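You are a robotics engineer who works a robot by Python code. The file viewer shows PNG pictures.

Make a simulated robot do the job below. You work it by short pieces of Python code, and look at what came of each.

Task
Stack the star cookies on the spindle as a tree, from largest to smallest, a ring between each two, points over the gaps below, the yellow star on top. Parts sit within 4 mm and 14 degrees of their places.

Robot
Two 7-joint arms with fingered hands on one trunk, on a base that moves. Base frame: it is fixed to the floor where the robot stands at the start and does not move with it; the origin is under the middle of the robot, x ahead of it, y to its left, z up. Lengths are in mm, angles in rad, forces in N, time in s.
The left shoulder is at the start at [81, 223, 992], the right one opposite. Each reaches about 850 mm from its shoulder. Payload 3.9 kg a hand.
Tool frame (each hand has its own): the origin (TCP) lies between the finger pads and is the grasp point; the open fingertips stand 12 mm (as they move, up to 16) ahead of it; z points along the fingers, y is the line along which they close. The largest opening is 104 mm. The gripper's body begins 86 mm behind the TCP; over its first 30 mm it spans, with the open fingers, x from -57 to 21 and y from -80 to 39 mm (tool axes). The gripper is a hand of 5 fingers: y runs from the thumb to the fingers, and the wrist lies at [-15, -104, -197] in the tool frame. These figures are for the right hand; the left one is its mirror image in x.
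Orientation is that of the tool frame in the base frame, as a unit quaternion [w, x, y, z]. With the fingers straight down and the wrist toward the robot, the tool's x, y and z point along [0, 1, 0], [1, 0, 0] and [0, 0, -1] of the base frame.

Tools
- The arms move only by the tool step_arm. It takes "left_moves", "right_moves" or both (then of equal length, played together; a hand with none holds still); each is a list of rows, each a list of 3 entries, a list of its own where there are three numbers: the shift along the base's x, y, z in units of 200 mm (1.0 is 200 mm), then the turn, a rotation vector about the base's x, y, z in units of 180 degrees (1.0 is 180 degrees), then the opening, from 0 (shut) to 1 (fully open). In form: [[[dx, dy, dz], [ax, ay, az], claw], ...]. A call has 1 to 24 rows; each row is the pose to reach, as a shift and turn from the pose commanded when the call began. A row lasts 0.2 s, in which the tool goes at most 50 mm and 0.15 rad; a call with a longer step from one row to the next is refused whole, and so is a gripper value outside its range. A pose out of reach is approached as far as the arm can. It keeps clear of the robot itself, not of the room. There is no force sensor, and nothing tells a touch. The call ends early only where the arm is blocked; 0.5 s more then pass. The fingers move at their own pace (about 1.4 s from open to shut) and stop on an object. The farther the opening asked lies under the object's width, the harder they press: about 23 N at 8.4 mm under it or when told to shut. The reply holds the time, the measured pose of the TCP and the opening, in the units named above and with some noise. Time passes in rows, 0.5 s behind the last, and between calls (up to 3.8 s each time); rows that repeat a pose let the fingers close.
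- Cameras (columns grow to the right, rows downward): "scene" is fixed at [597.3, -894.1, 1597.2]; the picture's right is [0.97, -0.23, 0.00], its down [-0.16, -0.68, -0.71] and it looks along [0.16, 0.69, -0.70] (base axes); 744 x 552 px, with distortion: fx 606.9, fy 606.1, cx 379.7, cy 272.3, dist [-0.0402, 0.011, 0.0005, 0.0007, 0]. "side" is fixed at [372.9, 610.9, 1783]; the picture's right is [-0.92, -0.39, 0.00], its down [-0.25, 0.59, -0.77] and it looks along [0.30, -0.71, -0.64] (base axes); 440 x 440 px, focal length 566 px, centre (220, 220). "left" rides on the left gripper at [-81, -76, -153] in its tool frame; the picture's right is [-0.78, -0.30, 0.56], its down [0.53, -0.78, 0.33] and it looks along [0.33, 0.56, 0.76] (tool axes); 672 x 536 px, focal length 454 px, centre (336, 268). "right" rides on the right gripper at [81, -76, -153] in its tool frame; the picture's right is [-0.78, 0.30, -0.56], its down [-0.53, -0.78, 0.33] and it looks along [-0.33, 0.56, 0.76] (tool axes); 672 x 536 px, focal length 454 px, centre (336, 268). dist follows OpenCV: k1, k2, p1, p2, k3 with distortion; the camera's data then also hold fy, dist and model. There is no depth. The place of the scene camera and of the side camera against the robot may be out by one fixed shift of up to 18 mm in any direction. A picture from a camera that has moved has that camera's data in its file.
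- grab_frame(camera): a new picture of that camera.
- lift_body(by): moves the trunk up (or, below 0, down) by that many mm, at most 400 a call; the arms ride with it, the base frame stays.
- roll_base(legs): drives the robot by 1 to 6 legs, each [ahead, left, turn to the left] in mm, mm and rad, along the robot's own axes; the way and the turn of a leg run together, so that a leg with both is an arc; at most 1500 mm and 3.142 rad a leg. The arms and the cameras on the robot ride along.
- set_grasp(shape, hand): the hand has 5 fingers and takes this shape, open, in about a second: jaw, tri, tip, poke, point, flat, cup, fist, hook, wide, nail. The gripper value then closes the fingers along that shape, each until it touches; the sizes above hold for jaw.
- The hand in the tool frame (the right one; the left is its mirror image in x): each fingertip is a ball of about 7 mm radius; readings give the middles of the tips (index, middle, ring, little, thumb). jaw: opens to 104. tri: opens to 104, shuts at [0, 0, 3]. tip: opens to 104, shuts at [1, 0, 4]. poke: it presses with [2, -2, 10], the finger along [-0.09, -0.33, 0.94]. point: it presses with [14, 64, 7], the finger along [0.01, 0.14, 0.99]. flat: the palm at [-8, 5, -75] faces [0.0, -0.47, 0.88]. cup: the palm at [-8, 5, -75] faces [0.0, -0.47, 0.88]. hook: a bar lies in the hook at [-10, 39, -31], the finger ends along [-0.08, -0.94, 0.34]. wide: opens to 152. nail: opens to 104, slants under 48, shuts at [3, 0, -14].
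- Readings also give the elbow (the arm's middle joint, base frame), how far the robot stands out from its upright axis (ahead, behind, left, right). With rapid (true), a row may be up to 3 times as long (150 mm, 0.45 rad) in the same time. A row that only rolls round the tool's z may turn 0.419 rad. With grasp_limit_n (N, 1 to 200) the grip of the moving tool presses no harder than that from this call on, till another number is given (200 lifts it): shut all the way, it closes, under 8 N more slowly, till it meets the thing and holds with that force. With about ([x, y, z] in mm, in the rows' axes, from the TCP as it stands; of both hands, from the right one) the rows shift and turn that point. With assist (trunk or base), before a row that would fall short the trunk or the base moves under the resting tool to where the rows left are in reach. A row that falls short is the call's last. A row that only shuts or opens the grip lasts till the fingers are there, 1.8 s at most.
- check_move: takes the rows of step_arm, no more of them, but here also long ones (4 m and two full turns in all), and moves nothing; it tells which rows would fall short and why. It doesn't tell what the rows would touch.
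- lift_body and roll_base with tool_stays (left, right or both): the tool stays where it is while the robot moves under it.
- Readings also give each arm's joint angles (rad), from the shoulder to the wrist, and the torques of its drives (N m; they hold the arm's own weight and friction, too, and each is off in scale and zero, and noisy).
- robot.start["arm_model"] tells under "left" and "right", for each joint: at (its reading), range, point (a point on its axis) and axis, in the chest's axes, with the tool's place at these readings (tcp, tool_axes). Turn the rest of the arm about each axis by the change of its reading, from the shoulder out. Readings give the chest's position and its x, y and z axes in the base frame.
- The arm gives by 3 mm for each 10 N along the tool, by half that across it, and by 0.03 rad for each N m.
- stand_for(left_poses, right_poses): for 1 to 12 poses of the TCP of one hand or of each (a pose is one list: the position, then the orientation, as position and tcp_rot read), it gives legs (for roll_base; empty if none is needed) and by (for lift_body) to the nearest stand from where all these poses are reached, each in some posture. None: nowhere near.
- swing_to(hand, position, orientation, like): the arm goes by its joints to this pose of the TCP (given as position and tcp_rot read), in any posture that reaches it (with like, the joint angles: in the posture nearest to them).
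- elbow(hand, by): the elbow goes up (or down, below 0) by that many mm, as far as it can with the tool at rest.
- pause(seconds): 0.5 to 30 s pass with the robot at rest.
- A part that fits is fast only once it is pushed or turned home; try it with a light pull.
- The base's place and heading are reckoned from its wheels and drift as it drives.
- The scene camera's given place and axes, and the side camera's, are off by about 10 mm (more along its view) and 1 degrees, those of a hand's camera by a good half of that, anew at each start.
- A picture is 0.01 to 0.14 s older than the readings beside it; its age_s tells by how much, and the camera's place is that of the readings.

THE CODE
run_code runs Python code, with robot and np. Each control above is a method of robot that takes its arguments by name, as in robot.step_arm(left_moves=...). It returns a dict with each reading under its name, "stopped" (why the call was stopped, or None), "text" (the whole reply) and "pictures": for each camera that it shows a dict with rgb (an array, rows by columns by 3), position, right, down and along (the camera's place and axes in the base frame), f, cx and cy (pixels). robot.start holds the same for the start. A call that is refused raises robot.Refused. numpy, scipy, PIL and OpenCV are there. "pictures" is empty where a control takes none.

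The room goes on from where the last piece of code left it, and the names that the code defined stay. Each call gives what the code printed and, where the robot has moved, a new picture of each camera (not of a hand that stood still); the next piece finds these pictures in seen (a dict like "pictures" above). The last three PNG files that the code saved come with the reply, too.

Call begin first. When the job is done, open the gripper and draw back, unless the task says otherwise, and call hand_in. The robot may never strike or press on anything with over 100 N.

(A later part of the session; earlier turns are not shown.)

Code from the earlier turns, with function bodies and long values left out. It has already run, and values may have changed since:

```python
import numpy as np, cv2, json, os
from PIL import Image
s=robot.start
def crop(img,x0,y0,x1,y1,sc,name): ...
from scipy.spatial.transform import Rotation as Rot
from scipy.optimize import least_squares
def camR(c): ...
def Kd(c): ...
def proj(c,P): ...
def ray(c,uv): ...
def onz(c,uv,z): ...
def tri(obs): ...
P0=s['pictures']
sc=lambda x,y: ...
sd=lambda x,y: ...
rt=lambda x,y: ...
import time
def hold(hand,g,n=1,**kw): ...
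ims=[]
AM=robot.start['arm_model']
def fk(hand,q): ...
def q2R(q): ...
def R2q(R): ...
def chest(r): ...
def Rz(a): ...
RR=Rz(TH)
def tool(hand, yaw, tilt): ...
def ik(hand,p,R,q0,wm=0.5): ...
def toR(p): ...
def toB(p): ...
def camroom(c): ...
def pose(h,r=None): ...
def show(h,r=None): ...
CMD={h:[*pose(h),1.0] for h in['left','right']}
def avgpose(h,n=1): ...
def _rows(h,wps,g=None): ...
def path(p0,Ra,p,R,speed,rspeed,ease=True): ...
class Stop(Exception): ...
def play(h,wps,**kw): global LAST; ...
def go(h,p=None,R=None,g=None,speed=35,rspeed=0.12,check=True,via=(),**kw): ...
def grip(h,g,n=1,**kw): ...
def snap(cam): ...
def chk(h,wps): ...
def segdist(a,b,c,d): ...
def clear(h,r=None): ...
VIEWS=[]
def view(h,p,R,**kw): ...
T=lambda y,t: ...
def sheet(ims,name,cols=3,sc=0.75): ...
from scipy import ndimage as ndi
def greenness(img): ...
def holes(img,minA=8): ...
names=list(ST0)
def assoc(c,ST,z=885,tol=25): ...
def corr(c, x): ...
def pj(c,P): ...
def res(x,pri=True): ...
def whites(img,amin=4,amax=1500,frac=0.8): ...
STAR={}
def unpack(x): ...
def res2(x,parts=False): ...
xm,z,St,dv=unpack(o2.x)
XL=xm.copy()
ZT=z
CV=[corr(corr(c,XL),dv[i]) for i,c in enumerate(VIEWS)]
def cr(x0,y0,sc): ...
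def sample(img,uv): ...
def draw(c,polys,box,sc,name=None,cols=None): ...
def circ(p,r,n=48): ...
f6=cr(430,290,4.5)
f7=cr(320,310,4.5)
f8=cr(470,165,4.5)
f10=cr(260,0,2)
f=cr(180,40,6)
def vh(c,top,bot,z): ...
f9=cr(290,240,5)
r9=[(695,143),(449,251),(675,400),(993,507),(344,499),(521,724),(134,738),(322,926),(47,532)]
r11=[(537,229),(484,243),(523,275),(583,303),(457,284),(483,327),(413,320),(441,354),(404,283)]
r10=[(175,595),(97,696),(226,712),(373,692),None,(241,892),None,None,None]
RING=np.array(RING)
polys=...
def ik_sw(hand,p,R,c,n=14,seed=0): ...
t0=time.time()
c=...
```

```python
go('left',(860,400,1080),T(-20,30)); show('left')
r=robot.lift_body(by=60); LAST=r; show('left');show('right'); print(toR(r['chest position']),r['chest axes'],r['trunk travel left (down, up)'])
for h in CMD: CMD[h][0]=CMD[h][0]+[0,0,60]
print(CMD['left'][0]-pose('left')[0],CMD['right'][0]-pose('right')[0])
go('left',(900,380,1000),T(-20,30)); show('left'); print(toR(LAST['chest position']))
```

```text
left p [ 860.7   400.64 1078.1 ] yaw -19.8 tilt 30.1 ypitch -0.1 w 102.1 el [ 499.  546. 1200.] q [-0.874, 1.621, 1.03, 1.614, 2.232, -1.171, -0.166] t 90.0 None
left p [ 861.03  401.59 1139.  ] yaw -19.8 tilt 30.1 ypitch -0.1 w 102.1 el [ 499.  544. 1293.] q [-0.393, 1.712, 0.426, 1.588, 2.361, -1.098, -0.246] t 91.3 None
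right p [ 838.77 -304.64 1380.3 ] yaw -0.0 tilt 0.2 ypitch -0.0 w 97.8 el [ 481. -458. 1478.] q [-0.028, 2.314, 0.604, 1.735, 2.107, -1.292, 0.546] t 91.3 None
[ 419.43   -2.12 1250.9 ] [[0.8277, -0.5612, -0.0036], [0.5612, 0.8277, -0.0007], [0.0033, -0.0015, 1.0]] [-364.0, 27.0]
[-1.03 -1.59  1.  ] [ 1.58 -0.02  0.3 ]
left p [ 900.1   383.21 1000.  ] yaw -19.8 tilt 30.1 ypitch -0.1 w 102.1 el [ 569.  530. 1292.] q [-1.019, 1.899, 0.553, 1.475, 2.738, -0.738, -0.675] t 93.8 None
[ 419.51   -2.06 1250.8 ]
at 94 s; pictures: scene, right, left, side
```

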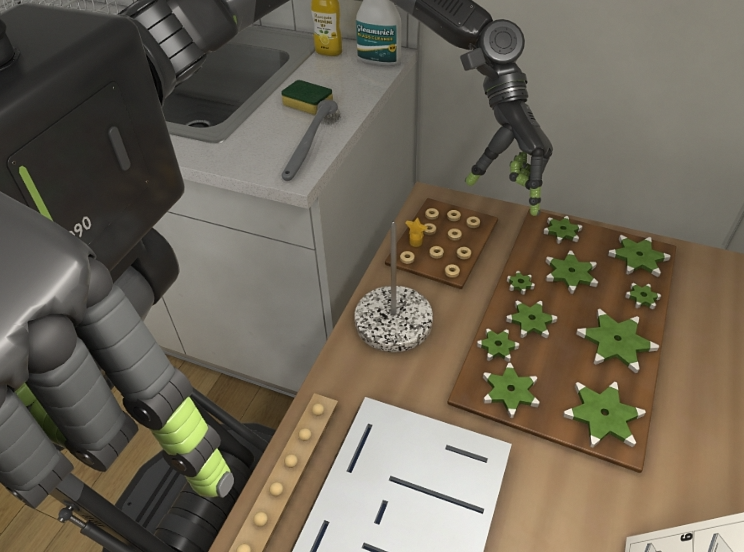

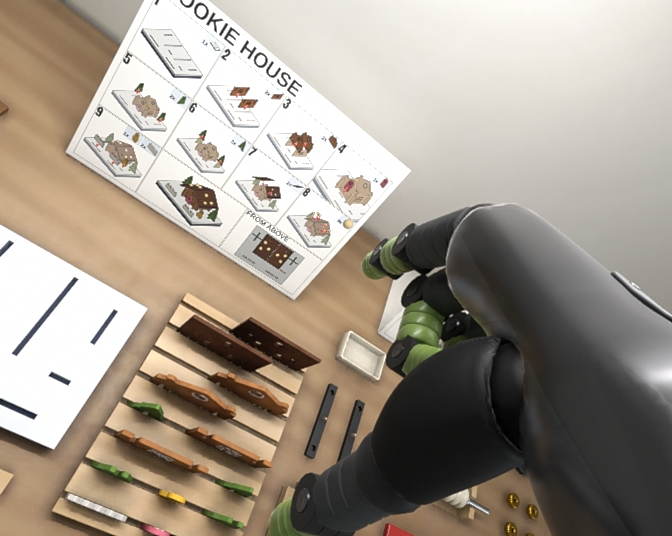

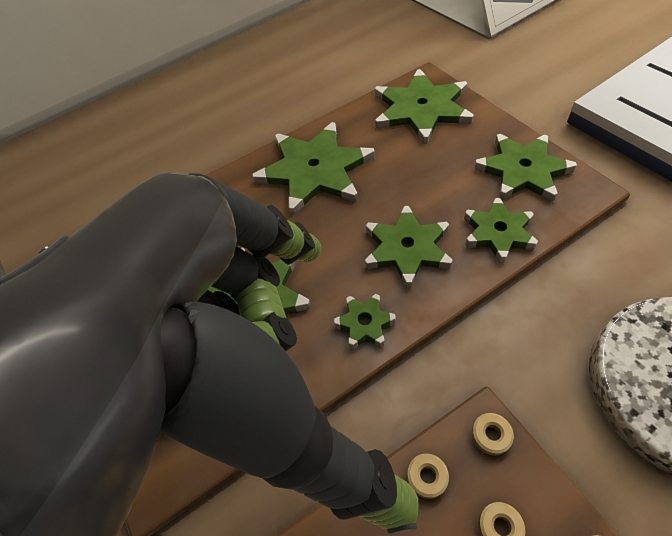

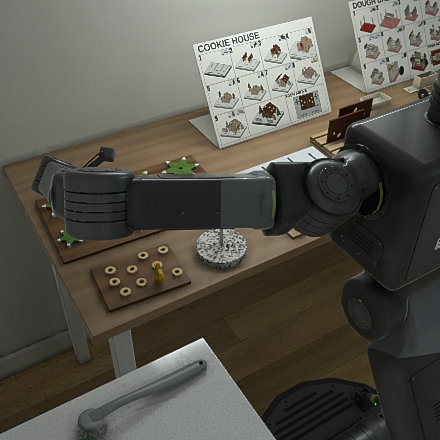

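```python
r=robot.elbow(hand='left',by=-130); LAST=r; show('left')
# camera mounts in tool frame from the start data
MT={}
for h in['left','right']:
    c=P0[h]; Rt=q2R(s[h+'_tcp_rot']); Rc=camR(c); U,_,Vt=np.linalg.svd(Rc); Rc=U@Vt
    MT[h]=(np.array([-81 if h=='left' else 81,-76,-153.]),Rc@Rt)
    print(h,Rt.T@(c['position']-s[h+'_position']),(Rc@Rt).round(3).tolist())
def lookpose(h,campos,target,px,roll):
    campos=np.array(campos,float); d=np.array(target,float)-campos; d/=np.linalg.norm(d)
    rt_=np.cross(d,[0,0,1]); rt_/=np.linalg.norm(rt_); dn=np.cross(d,rt_)
    Rc=np.array([rt_,dn,d])
    Rc=Rot.from_rotvec([0,0,np.radians(roll)]).as_matrix()@Rc
    v=np.array([(px[0]-336)/453.8,(px[1]-268)/453.8,1]); v/=np.linalg.norm(v)
    ax=np.cross([0,0,1],v); Rc=Rot.from_rotvec(ax/np.linalg.norm(ax)*np.arcsin(np.linalg.norm(ax))).as_matrix()@Rc
    Rt=Rc.T@MT[h][1]
    return campos-Rt@MT[h][0],Rt
cc_=np.array([419.5,-2,1251])
for roll in[-60,-30,0,30,60]:
    p,R=lookpose('right',(810,-140,1100),(788,196,975),(220,240),roll)
    q,e,mg=ik('right',p-cc_,R,np.array([0.5,1.0,0.0,1.6,1.3,-1.2,0.3]))
    pts=fk('right',q)[2]+cc_
    print(roll,p,'thumb',p+R@[0,-60,0],'index',p+R@[0,60,0],'e %.0f m %.2f'%(e,mg),q,pts[3],pts[5])
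```

```text
left p [899.69 382.93 999.5 ] yaw -19.8 tilt 30.1 ypitch -0.1 w 102.1 el [ 562.  533. 1281.] q [-1.18, 1.85, 0.771, 1.471, 2.604, -0.763, -0.593] t 96.6 None
left [ -80.98  -76.92 -152.81] [[-0.777, -0.297, 0.555], [0.535, -0.777, 0.333], [0.332, 0.556, 0.762]]
right [  81.2   -76.83 -152.28] [[-0.777, 0.296, -0.556], [-0.535, -0.776, 0.334], [-0.332, 0.557, 0.761]]
-60 [783.29   2.89 979.1 ] thumb [733.73 -29.18 989.87] index [832.84  34.95 968.33] e 0 m 0.70 [ 0.28  0.52 -0.54  1.82  1.72 -1.02  0.45] [ 554.24 -376.69  977.58] [ 807.31 -215.55 1020.85]
-30 [817.09   5.03 978.91] thumb [774.97 -35.54 965.51] index [859.21  45.6  992.31] e 0 m 0.84 [ 0.42  0.44 -0.55  1.65  1.81 -1.12 -0.12] [ 596.26 -354.41  984.23] [ 858.19 -208.86 1029.88]
0 [846.09  12.77 994.62] thumb [823.19 -33.13 963.5 ] index [ 868.99   58.68 1025.74] e 0 m 0.80 [ 0.58  0.4  -0.6   1.54  1.87 -1.18 -0.61] [ 638.16 -341.53 1004.05] [ 896.87 -194.48 1061.71]
30 [ 862.5    24.04 1022.03] thumb [865.47 -22.59 984.39] index [ 859.54   70.68 1059.66] e 0 m 0.79 [ 0.71  0.39 -0.67  1.54  1.9  -1.22 -1.03] [ 669.33 -338.17 1028.41] [ 912.99 -176.28 1107.8 ]
60 [ 861.94   35.82 1053.79] thumb [ 890.48   -6.75 1022.58] index [ 833.4    78.39 1084.99] e 0 m 0.79 [ 0.8   0.42 -0.73  1.64  1.89 -1.21 -1.4 ] [ 686.93 -344.6  1050.29] [ 902.21 -159.12 1155.82]
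at 97 s; pictures: scene, side
```

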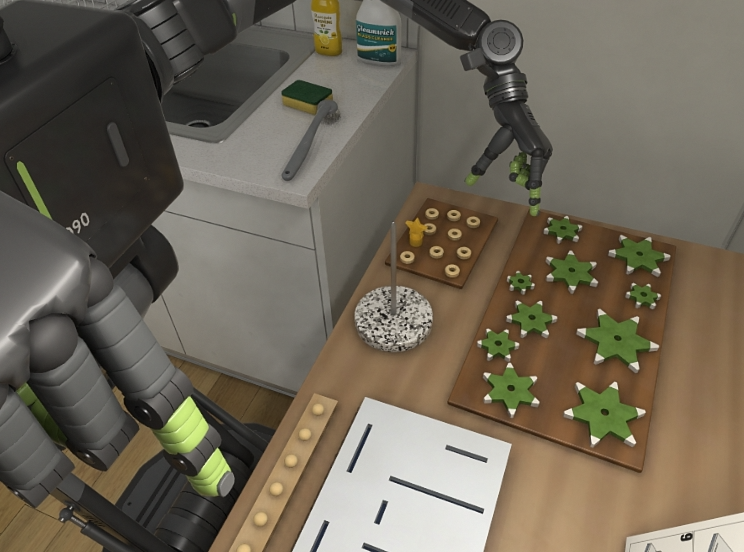

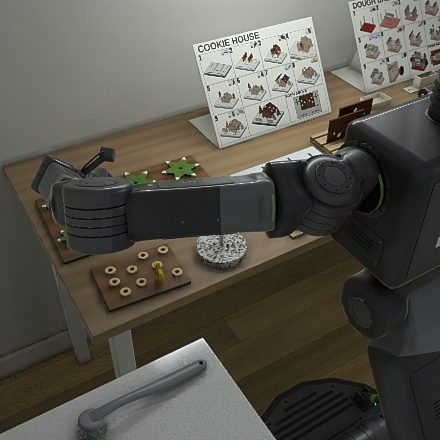

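```python
go('left',(900,400,1180),T(-20,30)); show('left')
cc_=toR(LAST['chest position'])
def ik_el(hand,p,R,ez,q0):
    rg=np.array(AM[hand]['range'])
    def f(q):
        pp,Rm,pts=fk(hand,q)
        return np.r_[pp-(np.array(p)-cc_),200*Rot.from_matrix(Rm@R.T).as_rotvec(),0.2*(pts[3][2]+cc_[2]-ez)]
    o=least_squares(f,np.array(q0),bounds=(rg[:,0],rg[:,1])); return o.x,o.fun
qd,e=ik_el('left',(900,400,1180),T(-20,30),1170,[0.8,1.0,0.0,1.6,1.6,-1.6,0.3]);print(qd,e)
q1=np.array(LAST['left_joint angles'])
for t in np.linspace(0,1,6):
    pp,Rm,pts=fk('left',q1+(qd-q1)*t); print(pp+cc_,pts[3]+cc_,pts[5]+cc_)
```

```text
left p [ 899.73  403.59 1179.7 ] yaw -19.8 tilt 30.1 ypitch -0.1 w 102.1 el [ 538.  534. 1324.] q [-0.709, 1.845, 0.745, 1.415, 2.443, -1.141, -0.269] t 100.7 None
[ 0.87  1.07 -0.18  1.42  1.7  -1.67  0.03] [ 0. -0. -0. -0.  0. -0. -0.]
[ 899.1   404.94 1180.93] [ 535.76  535.56 1324.72] [ 838.09  545.42 1343.99]
[ 864.5   463.53 1188.38] [ 493.11  547.82 1296.47] [ 787.32  594.69 1352.34]
[ 843.04  489.05 1176.21] [ 476.77  551.46 1251.67] [ 759.39  620.76 1336.51]
[ 844.63  482.36 1160.03] [ 491.38  546.27 1205.69] [ 763.68  620.6  1316.16]
[ 867.32  449.56 1157.38] [ 533.71  532.31 1174.33] [ 796.1   593.39 1313.22]
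[ 900.  400. 1180.] [ 593.31  510.   1170.  ] [ 840.06  540.59 1343.36]
at 101 s; pictures: scene, left, side
```

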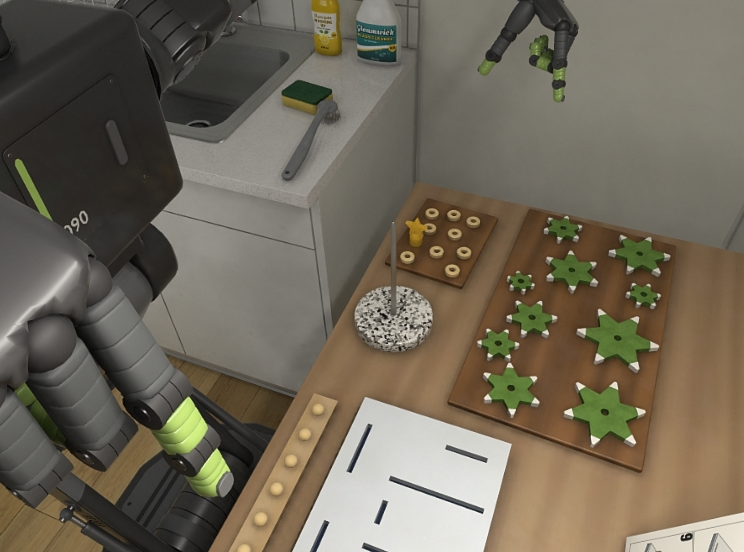

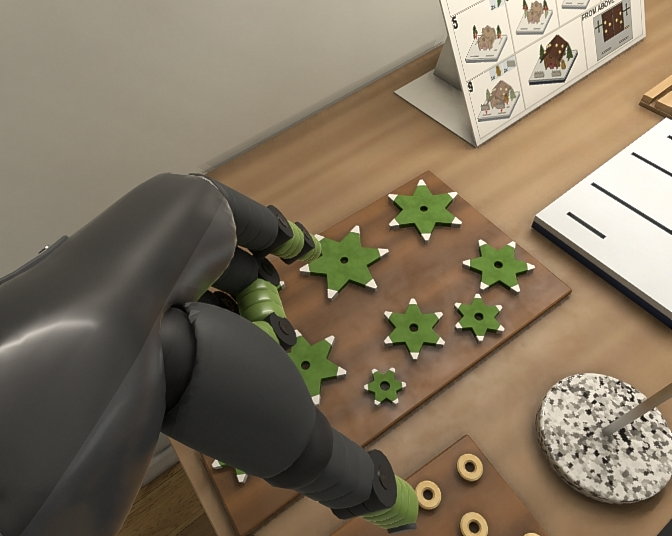

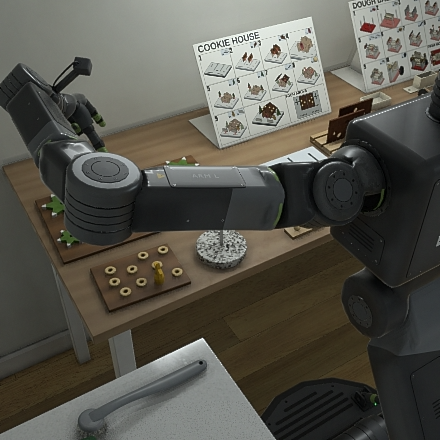

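```python
def swing(h,p,R,like):
    global LAST
    r=robot.swing_to(hand=h,position=list(map(float,toB(p))),orientation=list(map(float,R2q(RR@R))),like=list(map(float,like)))
    LAST=r; CMD[h][0]=np.array(p,float);CMD[h][1]=R; show(h); return r
swing('left',(900,400,1180),T(-20,30),qd)
pO,RO=lookpose('right',(810,-160,1120),(788,196,975),(220,240),0)
pI=pO+[-20,-80,230]
qr,e=ik_el('right',pI,RO,1130,[0.58,0.4,-0.6,1.54,1.87,-1.18,-0.61]);print(pI,qr,e)
q1=np.array(LAST['right_joint angles'])
for t in np.linspace(0,1,8):
    pp,Rm,pts=fk('right',q1+(qr-q1)*t); print(pp+cc_,pts[3]+cc_,pts[5]+cc_)
```

```text
left p [ 899.45  399.9  1179.5 ] yaw -20.3 tilt 30.0 ypitch -0.3 w 102.1 el [ 588.  513. 1181.] q [0.901, 1.122, -0.262, 1.419, 1.758, -1.625, 0.017] t 106.2 None
[ 826.85  -90.66 1240.07] [ 0.97  0.72 -0.49  1.78  2.17 -1.3  -0.14] [ 0.  0.  0.  0. -0.  0.  0.]
[ 838.04 -300.93 1382.5 ] [ 481.14 -457.3  1485.64] [ 732.74 -316.53 1579.23]
[ 824.29 -358.83 1360.86] [ 457.   -503.99 1426.1 ] [ 716.45 -408.55 1550.43]
[ 818.89 -385.41 1322.49] [ 452.09 -535.24 1356.38] [ 713.08 -474.72 1498.17]
[ 824.44 -377.8  1280.13] [ 468.34 -549.21 1284.86] [ 728.5  -507.81 1434.81]
[ 837.2  -337.49 1245.81] [ 504.44 -545.04 1220.1 ] [ 761.97 -504.15 1374.65]
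[ 848.59 -270.03 1227.51] [ 556.01 -522.96 1169.61] [ 806.18 -464.1  1330.32]
[ 848.12 -184.18 1227.1 ] [ 616.25 -484.22 1138.76] [ 849.04 -392.08 1309.63]
[ 826.85  -90.66 1240.07] [ 676.93 -431.06 1130.  ] [ 876.74 -295.95 1313.57]
at 106 s; pictures: scene, side
```

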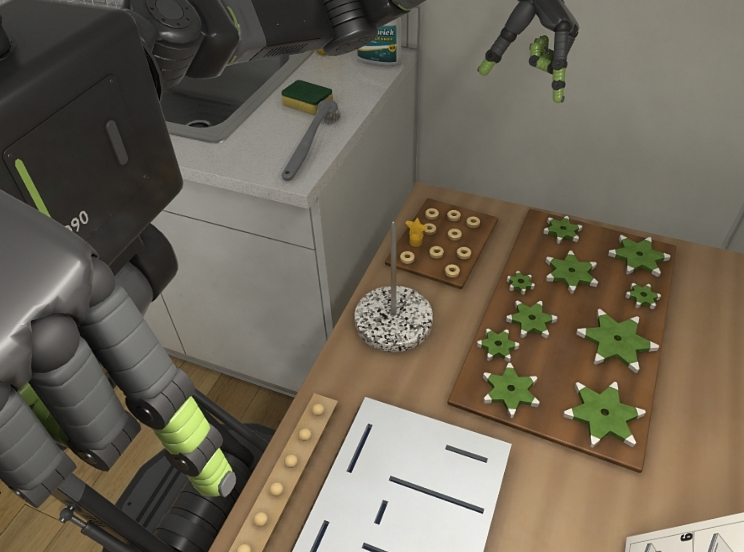

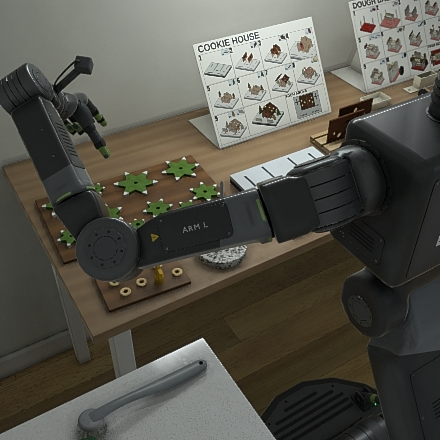

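```python
qr,e=ik_el('right',pI,RO,1200,qr);print(qr,e)
r=robot.set_grasp(shape='fist',hand='right')
swing('right',pI,RO,qr)
go('right',pO+[0,0,80],RO); show('right')
go('left',(900,330,1050),T(-45,30),g=0.55); show('left')
c=snap('right'); crop(c['rgb'],0,0,672,536,2,'a.png')
```

```text
[ 1.23  0.93 -0.93  1.78  2.47 -1.08 -0.36] [ 0.  0.  0.  0. -0. -0. -0.]
right p [ 827.75  -90.53 1240.2 ] yaw 63.7 tilt 33.1 ypitch 29.7 w 0.0 el [ 634. -447. 1419.] q [-0.749, 2.36, 0.6, 1.784, 0.464, 0.988, 1.861] t 114.1 None
right p [ 844.48  -16.49 1095.8 ] yaw 63.7 tilt 33.1 ypitch 29.7 w 0.0 el [ 724. -396. 1353.] q [-1.154, 2.557, 0.681, 1.717, 0.644, 0.817, 1.471] t 115.9 None
left p [ 901.05  332.32 1050.3 ] yaw -45.1 tilt 29.9 ypitch 0.2 w 56.4 el [ 615.  479. 1123.] q [0.778, 0.927, -0.374, 1.346, 1.772, -1.641, -0.4] t 118.4 None
at 118 s; pictures: scene, right, left, side, a.png
```

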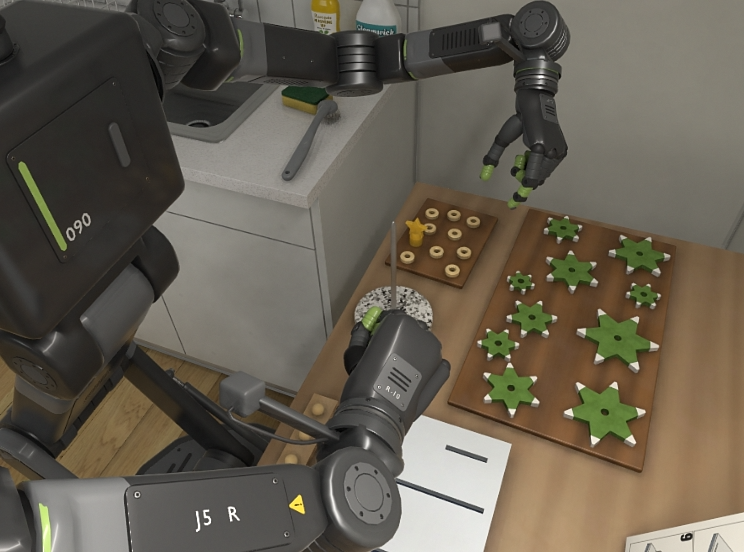

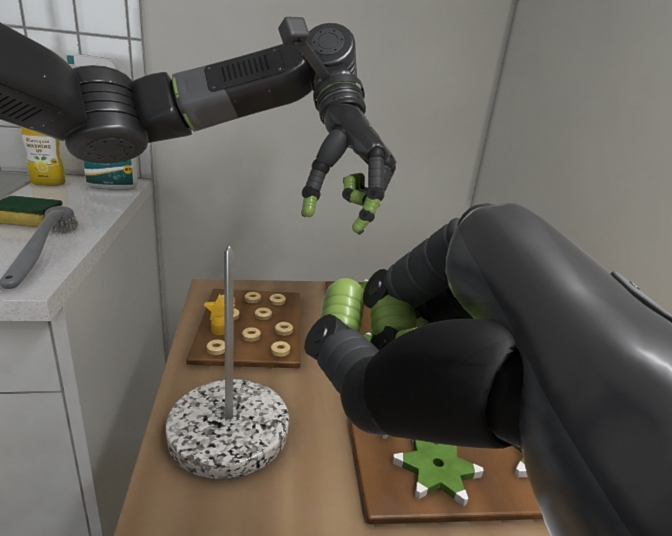

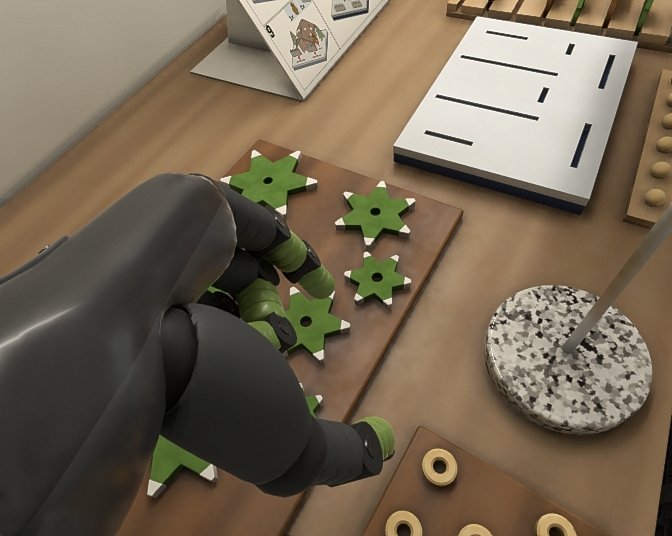

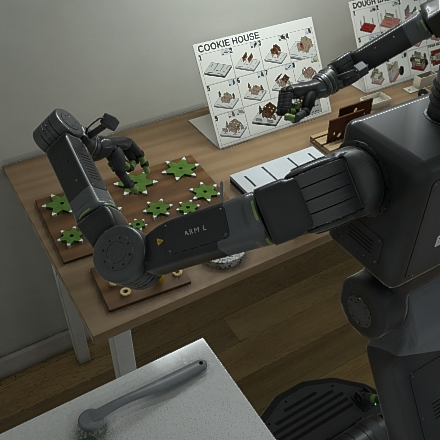

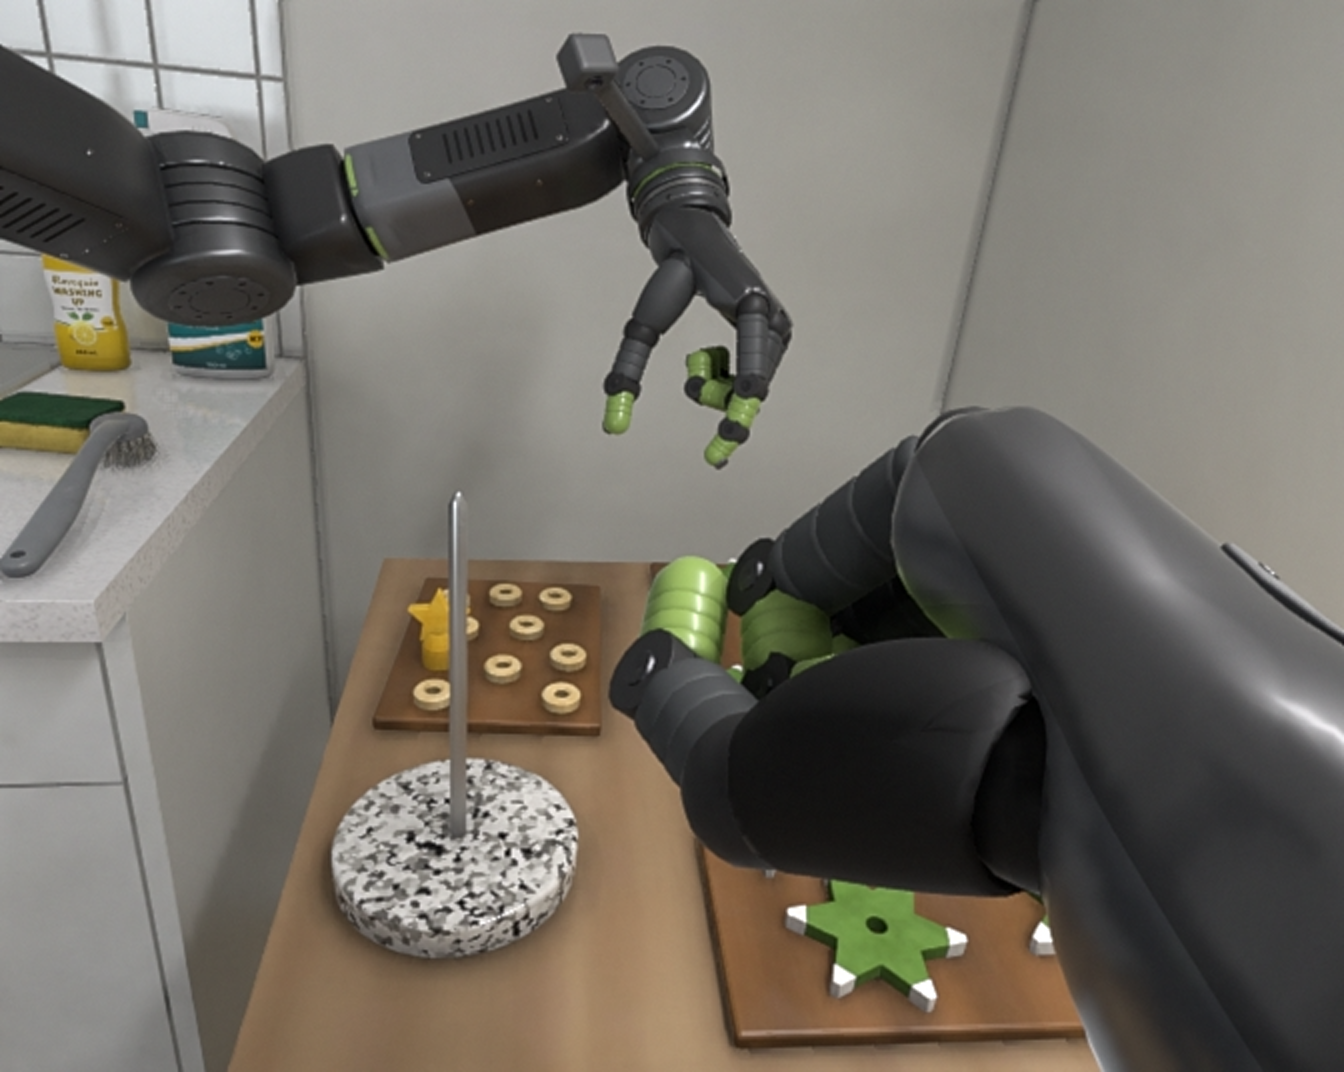

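```python
go('right',pI+[0,-40,40],RO); show('right')
qr,e=ik_el('right',pI+[0,-40,40],RO,1120,[0.97,0.72,-0.49,1.78,2.17,-1.3,-0.14]);print(qr,e)
q1=np.array(LAST['right_joint angles'])
for t in np.linspace(0,1,8):
    pp,Rm,pts=fk('right',q1+(qr-q1)*t); print(pp+cc_,pts[3]+cc_,pts[5]+cc_)
try:
    swing('right',pI+[0,-40,40],RO,qr)
except robot.Refused as ex: print('refused',ex)
```

```text
right p [ 826.48 -132.78 1287.2 ] yaw 63.7 tilt 33.0 ypitch 29.8 w 0.0 el [ 606. -455. 1437.] q [-0.613, 2.325, 0.522, 1.71, 0.438, 1.136, 1.962] t 121.2 None
[ 0.97  0.6  -0.22  1.71  2.08 -1.56 -0.01] [ 0. -0. -0. -0. -0. -0.  0.]
[ 824.73 -129.54 1291.15] [ 605.25 -454.11 1437.6 ] [ 874.24 -334.9  1364.69]
[ 917.33 -220.36 1380.33] [ 537.5  -504.63 1405.07] [ 829.87 -425.99 1390.31]
[ 963.85 -359.63 1423.23] [ 491.2  -537.23 1343.95] [ 788.64 -492.14 1381.04]
[ 980.03 -464.2  1384.48] [ 477.15 -549.8  1267.58] [ 768.31 -526.89 1348.71]
[ 991.34 -464.72 1303.14] [ 498.71 -541.47 1192.84] [ 776.69 -526.87 1312.83]
[ 985.54 -361.84 1250.26] [ 551.01 -512.74 1136.24] [ 809.07 -492.17 1293.91]
[ 929.4  -224.19 1253.24] [ 622.04 -465.44 1110.16] [ 849.7  -426.31 1306.43]
[ 826.85 -130.66 1280.07] [ 695.4 -402.6 1120. ] [ 876.74 -335.95 1353.57]
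right p [ 826.63 -129.78 1279.  ] yaw 63.9 tilt 33.2 ypitch 29.6 w 0.0 el [ 620. -495. 1352.] q [2.166, 1.021, -2.061, 1.714, 0.023, 1.056, 2.297] t 127.0 None
at 127 s; pictures: scene, right, side
```

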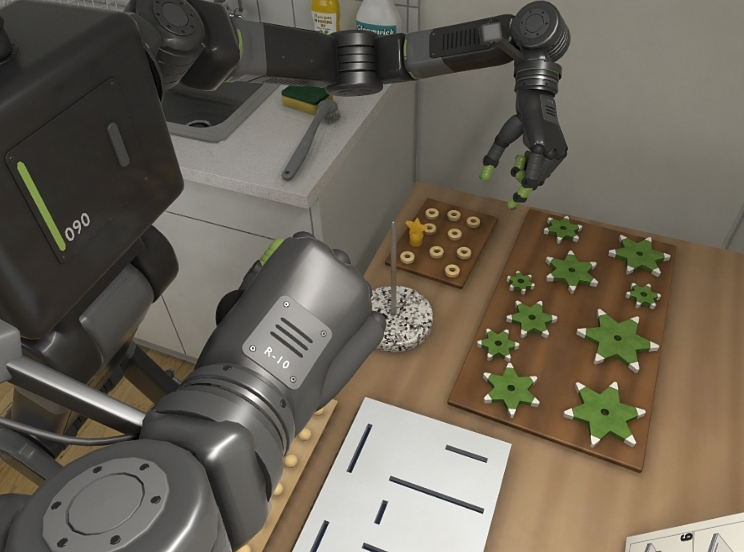

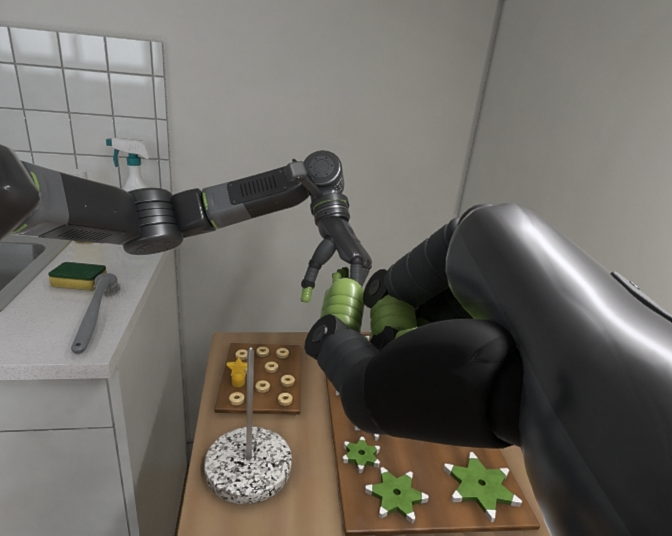

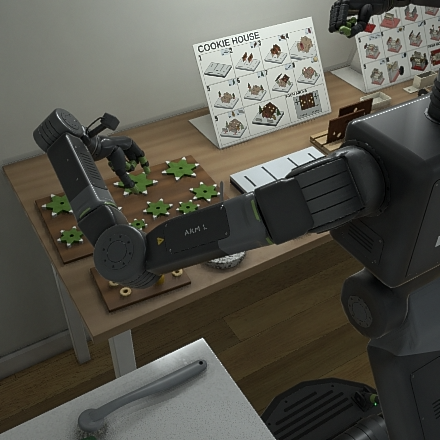

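```python
go('right',pO+[0,0,60],RO); show('right')
r=robot.elbow(hand='right',by=-80); LAST=r; show('right')
RV=[]
def rview(cam,tg,px,roll):
    p,R=lookpose('right',cam,tg,px,roll)
    t=chk('right',[(p,R)]).split('\n')[0]
    if 'every row' not in t: print(t); return
    go('right',p,R); grip('right',CMD['right'][2]); show('right')
    c=snap('right'); RV.append(c); return c
rview((810,-160,1140),(788,196,975),(220,240),0)
rview((880,-130,1180),(1020,260,878),(200,200),10)
rview((850,-100,1200),(900,280,878),(180,230),20)
rview((900,-100,1130),(1030,250,878),(250,150),-10)
sheet([v['rgb'] for v in RV],'a.png',2,1)
```

```text
right p [ 844.19   -5.7  1070.1 ] yaw 63.9 tilt 33.2 ypitch 29.6 w 0.0 el [ 712. -429. 1255.] q [1.613, 0.735, -1.976, 1.691, 0.061, 0.682, 1.866] t 129.3 None
right p [ 845.14   -7.11 1070.2 ] yaw 63.8 tilt 33.1 ypitch 29.6 w 0.0 el [ 697. -439. 1182.] q [1.272, 0.777, -1.492, 1.691, -0.478, 0.74, 2.281] t 130.6 None
right p [ 845.86  -15.67 1024.1 ] yaw 64.5 tilt 32.6 ypitch 27.4 w 0.0 el [ 692. -436. 1168.] q [1.215, 0.763, -1.522, 1.637, -0.504, 0.75, 2.21] t 132.6 None
right p [ 974.79  -49.87 1037.7 ] yaw 50.0 tilt 20.1 ypitch 16.9 w 0.0 el [ 724. -419. 1245.] q [1.555, 0.698, -1.778, 1.504, -0.812, 0.513, 2.639] t 134.7 None
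right p [ 938.76    5.08 1070.8 ] yaw 70.7 tilt 11.0 ypitch 19.3 w 0.0 el [ 740. -395. 1254.] q [1.58, 0.606, -1.696, 1.534, -0.822, 0.646, 2.454] t 136.4 None
right p [948.88 -22.6  964.8 ] yaw 38.8 tilt 38.2 ypitch 4.3 w 0.0 el [ 735. -392. 1212.] q [1.443, 0.599, -1.85, 1.403, -0.679, 0.508, 2.815] t 138.7 None
at 139 s; pictures: scene, right, side, a.png
```

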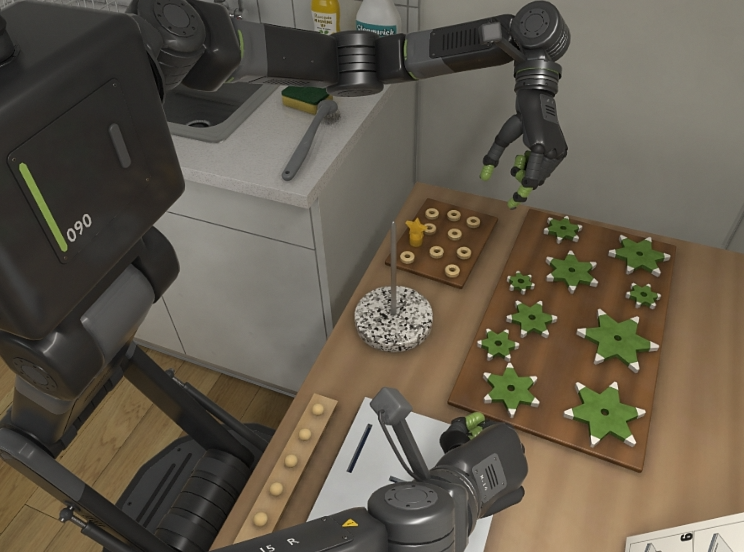

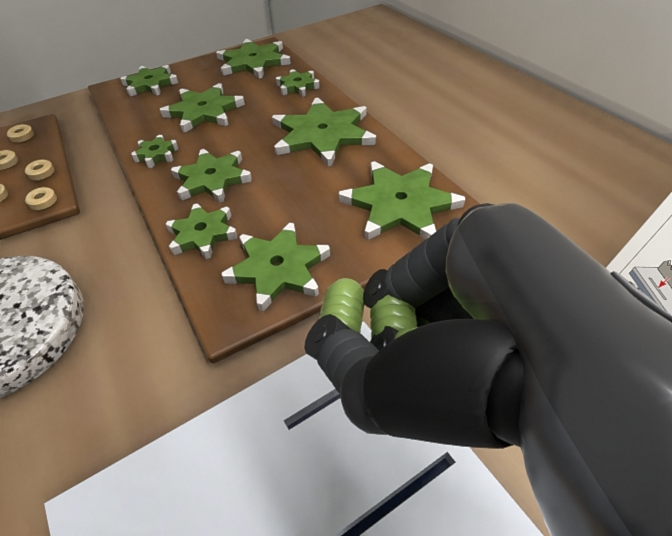

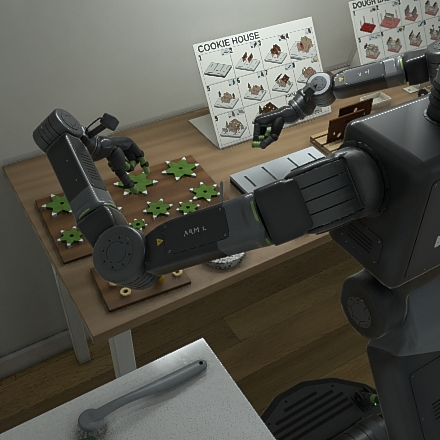

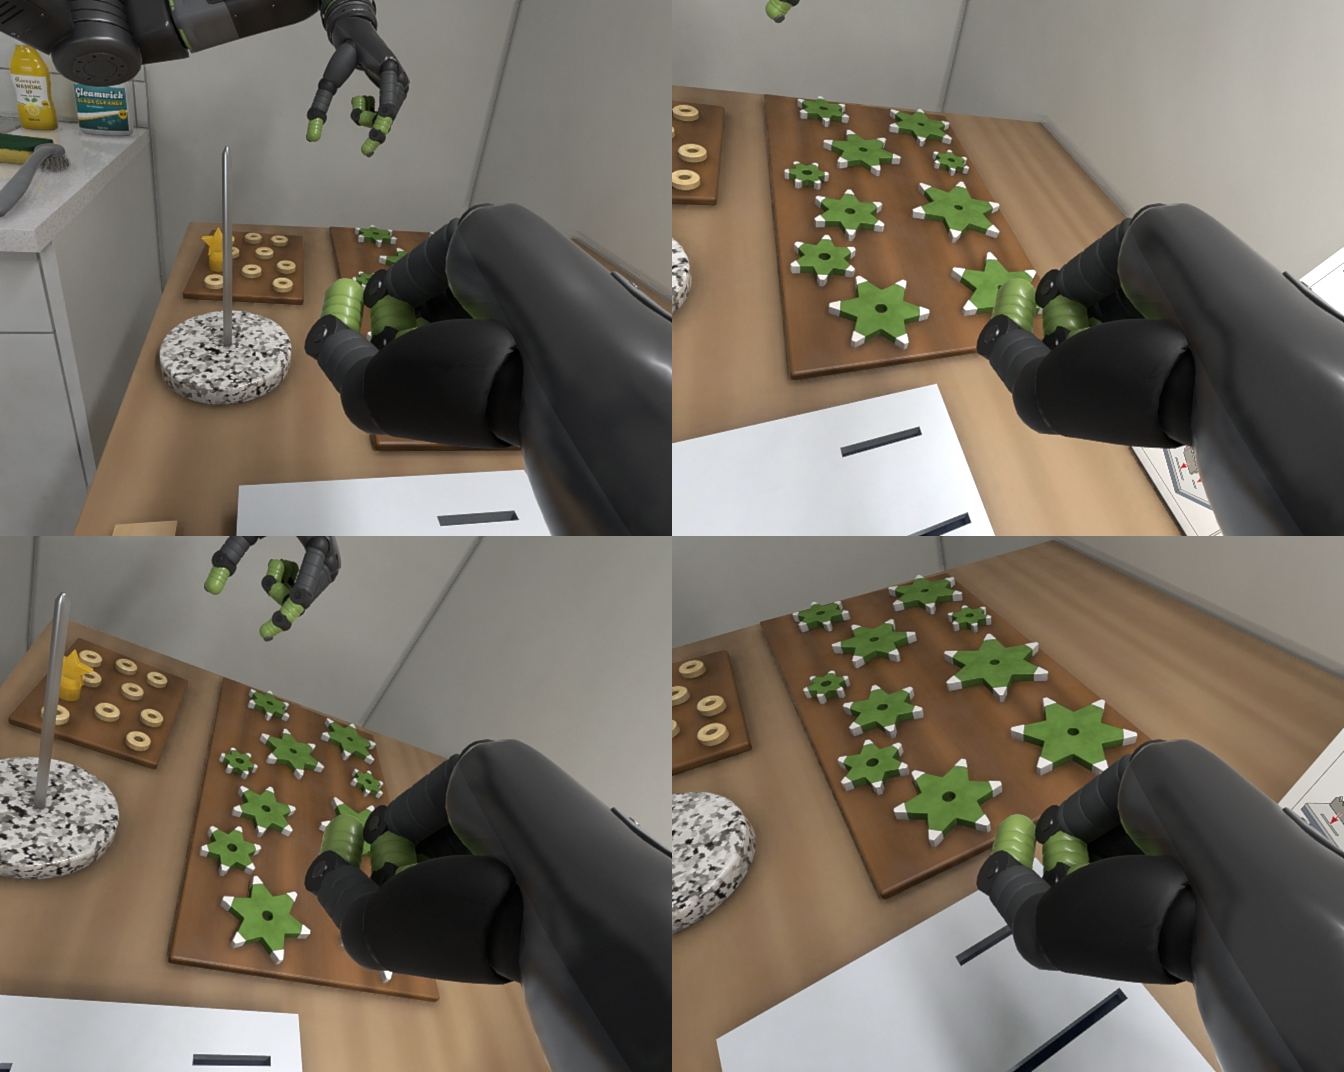

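```python
def holes2(img):
    f=img.astype(float); G=f[...,1]; gr=greenness(img)
    gm=(gr>8)
    gm=ndi.binary_fill_holes(ndi.binary_closing(gm,iterations=1))
    return gm
def holeat(c,uv,r):
    # centroid of the dark blob near uv, inside a green face
    G=c['rgb'][...,1].astype(float); R_=int(r*1.5+4)
    x,y=int(round(uv[0])),int(round(uv[1]))
    if x-R_<0 or y-R_<0 or x+R_+1>G.shape[1] or y+R_+1>G.shape[0]: return None
    g=G[y-R_:y+R_+1,x-R_:x+R_+1]; gr=greenness(c['rgb'][y-R_:y+R_+1,x-R_:x+R_+1])
    if (gr>15).mean()<0.35: return None
    og=np.median(g[gr>15]); lab,n=ndi.label(g<0.78*og)
    best=None
    for i in range(1,n+1):
        M=lab==i
        if M[0].any() or M[-1].any() or M[:,0].any() or M[:,-1].any() or M.sum()<4: continue
        if best is None or M.sum()>best.sum(): best=M
    if best is None: return None
    ing=max(np.percentile(g[best],50),0.5*og)
    w=np.clip((0.9*og-g)/(0.9*og-ing),0,1)*ndi.binary_dilation(best)
    w[ndi.binary_erosion(ndi.binary_fill_holes(best))]=1
    yy,xx=np.mgrid[y-R_:y+R_+1,x-R_:x+R_+1]
    return np.array([(w*xx).sum()/w.sum(),(w*yy).sum()/w.sum()])
SC=snap('scene')
XR=np.zeros(6)
HP=np.array([[*STAR[n][:2],ZT] for n in names])
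for it in range(2):
    RO_=[]
    for i,c in enumerate(RV):
        cc=corr(c,XR)
        for k in range(10):
            uv=pj(cc,HP[k])[0]; r_=5.5*453/np.linalg.norm(HP[k]-cc['position'])
            h_=holeat(c,uv,r_+(2 if it==0 else 0))
            if h_ is not None and np.linalg.norm(h_-uv)<(9 if it==0 else 2.5): RO_.append((i,k,*h_))
    RO_=np.array(RO_)
    fr=lambda x:np.r_[np.concatenate([pj(corr(RV[int(i)],x),HP[int(k)])[0]-(u,v) for i,k,u,v in RO_]),x[:3]/6*0.5,x[3:]/0.01*0.5]
    o=least_squares(fr,XR,loss='soft_l1',x_scale='jac'); XR=o.x; print(len(RO_),XR[:3],np.degrees(XR[3:]),np.sqrt(np.mean(o.fun**2)))
print(np.c_[RO_[:,:2],o.fun[:-6].reshape(-1,2)])
TIP=np.array([788.67,194.72,1063.59]);FOOT=np.array([788.02,196.51,881.54])
ims=[]
for i in (0,2):
    c=corr(RV[i],XR)
    for P in (TIP,FOOT):
        u,v=pj(c,P)[0].astype(int); print(i,u-20,v-20)
        ims.append(draw(c,[P[None]],(u-20,v-20,u+20,v+20),9))
sheet(ims,'a.png',4,1)
```

```text
1 [2.57 0.58 0.55] [ 0.07 -0.28 -0.05] 0.1209372251974536
Traceback (most recent call last):
  File "code26", line 39, in <module>
    o=least_squares(fr,XR,loss='soft_l1',x_scale='jac'); XR=o.x; print(len(RO_),XR[:3],np.degrees(XR[3:]),np.sqrt(np.mean(o.fun**2)))
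  File "code26", line 38, in <lambda>
    fr=lambda x:np.r_[np.concatenate([pj(corr(RV[int(i)],x),HP[int(k)])[0]-(u,v) for i,k,u,v in RO_]),x[:3]/6*0.5,x[3:]/0.01*0.5]
                      ~~~~~~~~~~~~~~^^^^^^^^^^^^^^^^^^^^^^^^^^^^^^^^^^^^^^^^^^^^^^^^^^^^^^^^^^^^^^^^^
ValueError: need at least one array to concatenate
at 139 s; pictures: none, as the robot has not moved
```

```python
ims=[draw(RV[i],[p[None] for p in HP]+[TIP[None],FOOT[None]],(0,0,480,400),1.6) for i in range(4)]
sheet(ims,'a.png',2,1)
```

```text
Traceback (most recent call last):
  File "code27", line 2, in <module>
    ims=[draw(RV[i],[p[None] for p in HP]+[TIP[None],FOOT[None]],(0,0,480,400),1.6) for i in range(4)]
                                           ^^^
NameError: name 'TIP' is not defined
at 139 s; pictures: none, as the robot has not moved
```

```python
TIP=np.array([788.67,194.72,1063.59]);FOOT=np.array([788.02,196.51,881.54])
ims=[draw(RV[i],[p[None] for p in HP]+[TIP[None],FOOT[None]],(0,0,480,400),1.6) for i in range(4)]
sheet(ims,'a.png',2,1)
```

```text
at 139 s; pictures: a.png
```

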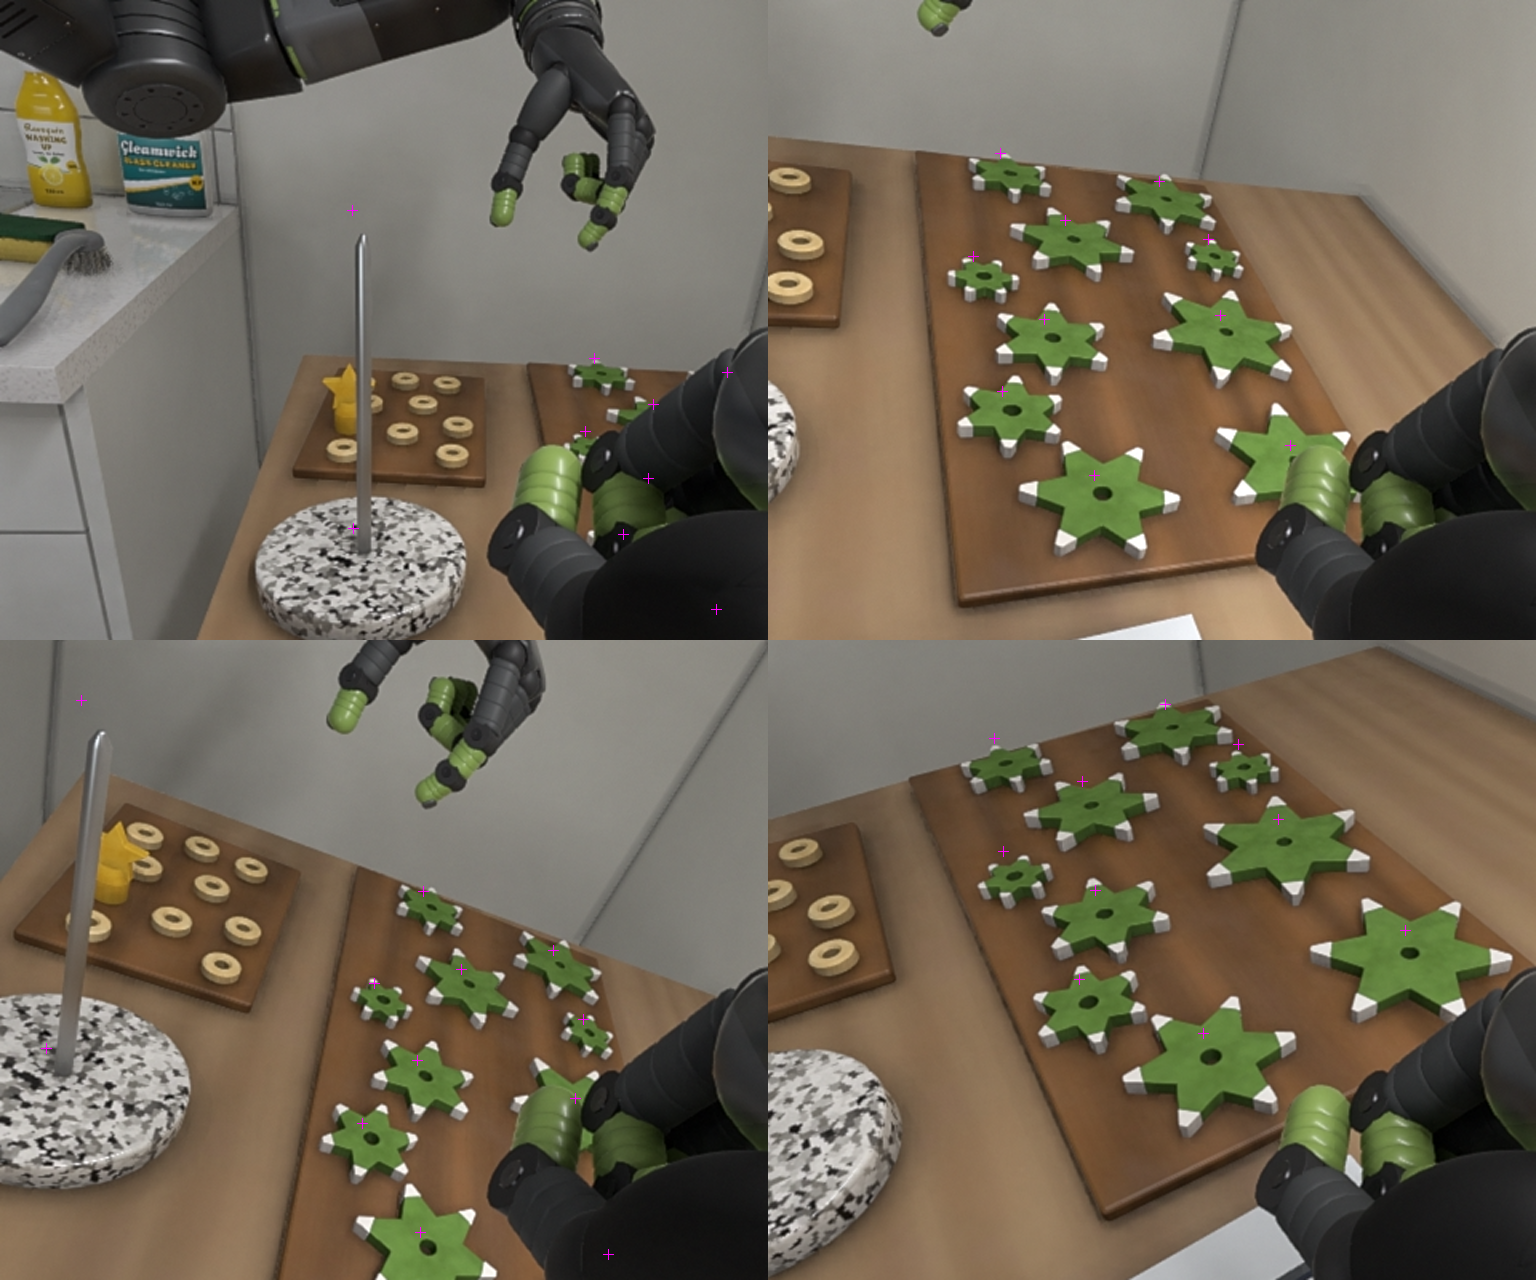

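```python
XR=np.array([0,0,0,-12/454,5/454,0.])
print(pj(corr(RV[1],XR),HP[5])-pj(RV[1],HP[5]))
for it in range(3):
    RO_=[]
    for i,c in enumerate(RV):
        cc=corr(c,XR)
        for k in range(10):
            uv=pj(cc,HP[k])[0]; r_=5.5*453/np.linalg.norm(HP[k]-cc['position'])
            h_=holeat(c,uv,r_+(2 if it==0 else 0))
            if h_ is not None and np.linalg.norm(h_-uv)<(6 if it==0 else 4): RO_.append((i,k,*h_))
    RO_=np.array(RO_)
    fr=lambda x:np.r_[np.concatenate([pj(corr(RV[int(i)],x),HP[int(k)])[0]-(u,v) for i,k,u,v in RO_]),x[:3]/6*0.5,x[3:]/0.02*0.5]
    o=least_squares(fr,XR,loss='soft_l1',x_scale='jac'); XR=o.x; print(len(RO_),XR[:3],np.degrees(XR[3:]),np.sqrt(np.mean(o.fun**2)))
print(np.c_[RO_[:,:2],o.fun[:-6].reshape(-1,2)])
ims=[]
for i in (0,2):
    c=corr(RV[i],XR)
    for P in (TIP,FOOT):
        u,v=pj(c,P)[0].astype(int); print(i,u-20,v-20)
        ims.append(draw(c,[P[None]],(u-20,v-20,u+20,v+20),9))
sheet(ims,'a.png',4,1)
```

```text
[[ 6.18 12.47]]
28 [ 1.59 -7.78 -7.  ] [-0.39  0.62 -0.17] 0.593423072413355
28 [ 1.59 -7.78 -7.01] [-0.39  0.62 -0.17] 0.5933493414279768
28 [ 1.59 -7.78 -7.01] [-0.39  0.62 -0.17] 0.5933493414279768
[[ 0.    6.   -0.67 -0.93]
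 [ 1.    0.    0.24  0.19]
 [ 1.    2.    0.39 -0.09]
 [ 1.    3.    0.57  0.33]
 [ 1.    4.    0.6   0.36]
 [ 1.    5.    0.68  0.64]
 [ 1.    6.    0.75  0.29]
 [ 1.    7.    0.94  0.77]
 [ 1.    8.    0.31  0.21]
 [ 1.    9.    0.84  0.57]
 [ 2.    2.   -0.55  0.14]
 [ 2.    3.   -0.38  0.84]
 [ 2.    4.   -0.48  0.51]
 [ 2.    5.   -0.42  0.95]
 [ 2.    6.   -0.35  0.41]
 [ 2.    7.   -0.28  1.27]
 [ 2.    8.   -0.71  0.29]
 [ 2.    9.   -0.5   0.78]
 [ 3.    0.   -0.32 -0.68]
 [ 3.    1.   -0.89 -0.51]
 [ 3.    2.   -0.27 -1.2 ]
 [ 3.    3.   -0.31 -0.7 ]
 [ 3.    4.    0.12 -0.95]
 [ 3.    5.    0.12 -0.67]
 [ 3.    6.    0.11 -1.14]
 [ 3.    7.    0.2  -0.47]
 [ 3.    8.   -0.18 -0.78]
 [ 3.    9.    0.37 -0.8 ]]
0 205 128
0 206 320
2 42 43
2 19 248
at 139 s; pictures: a.png
```

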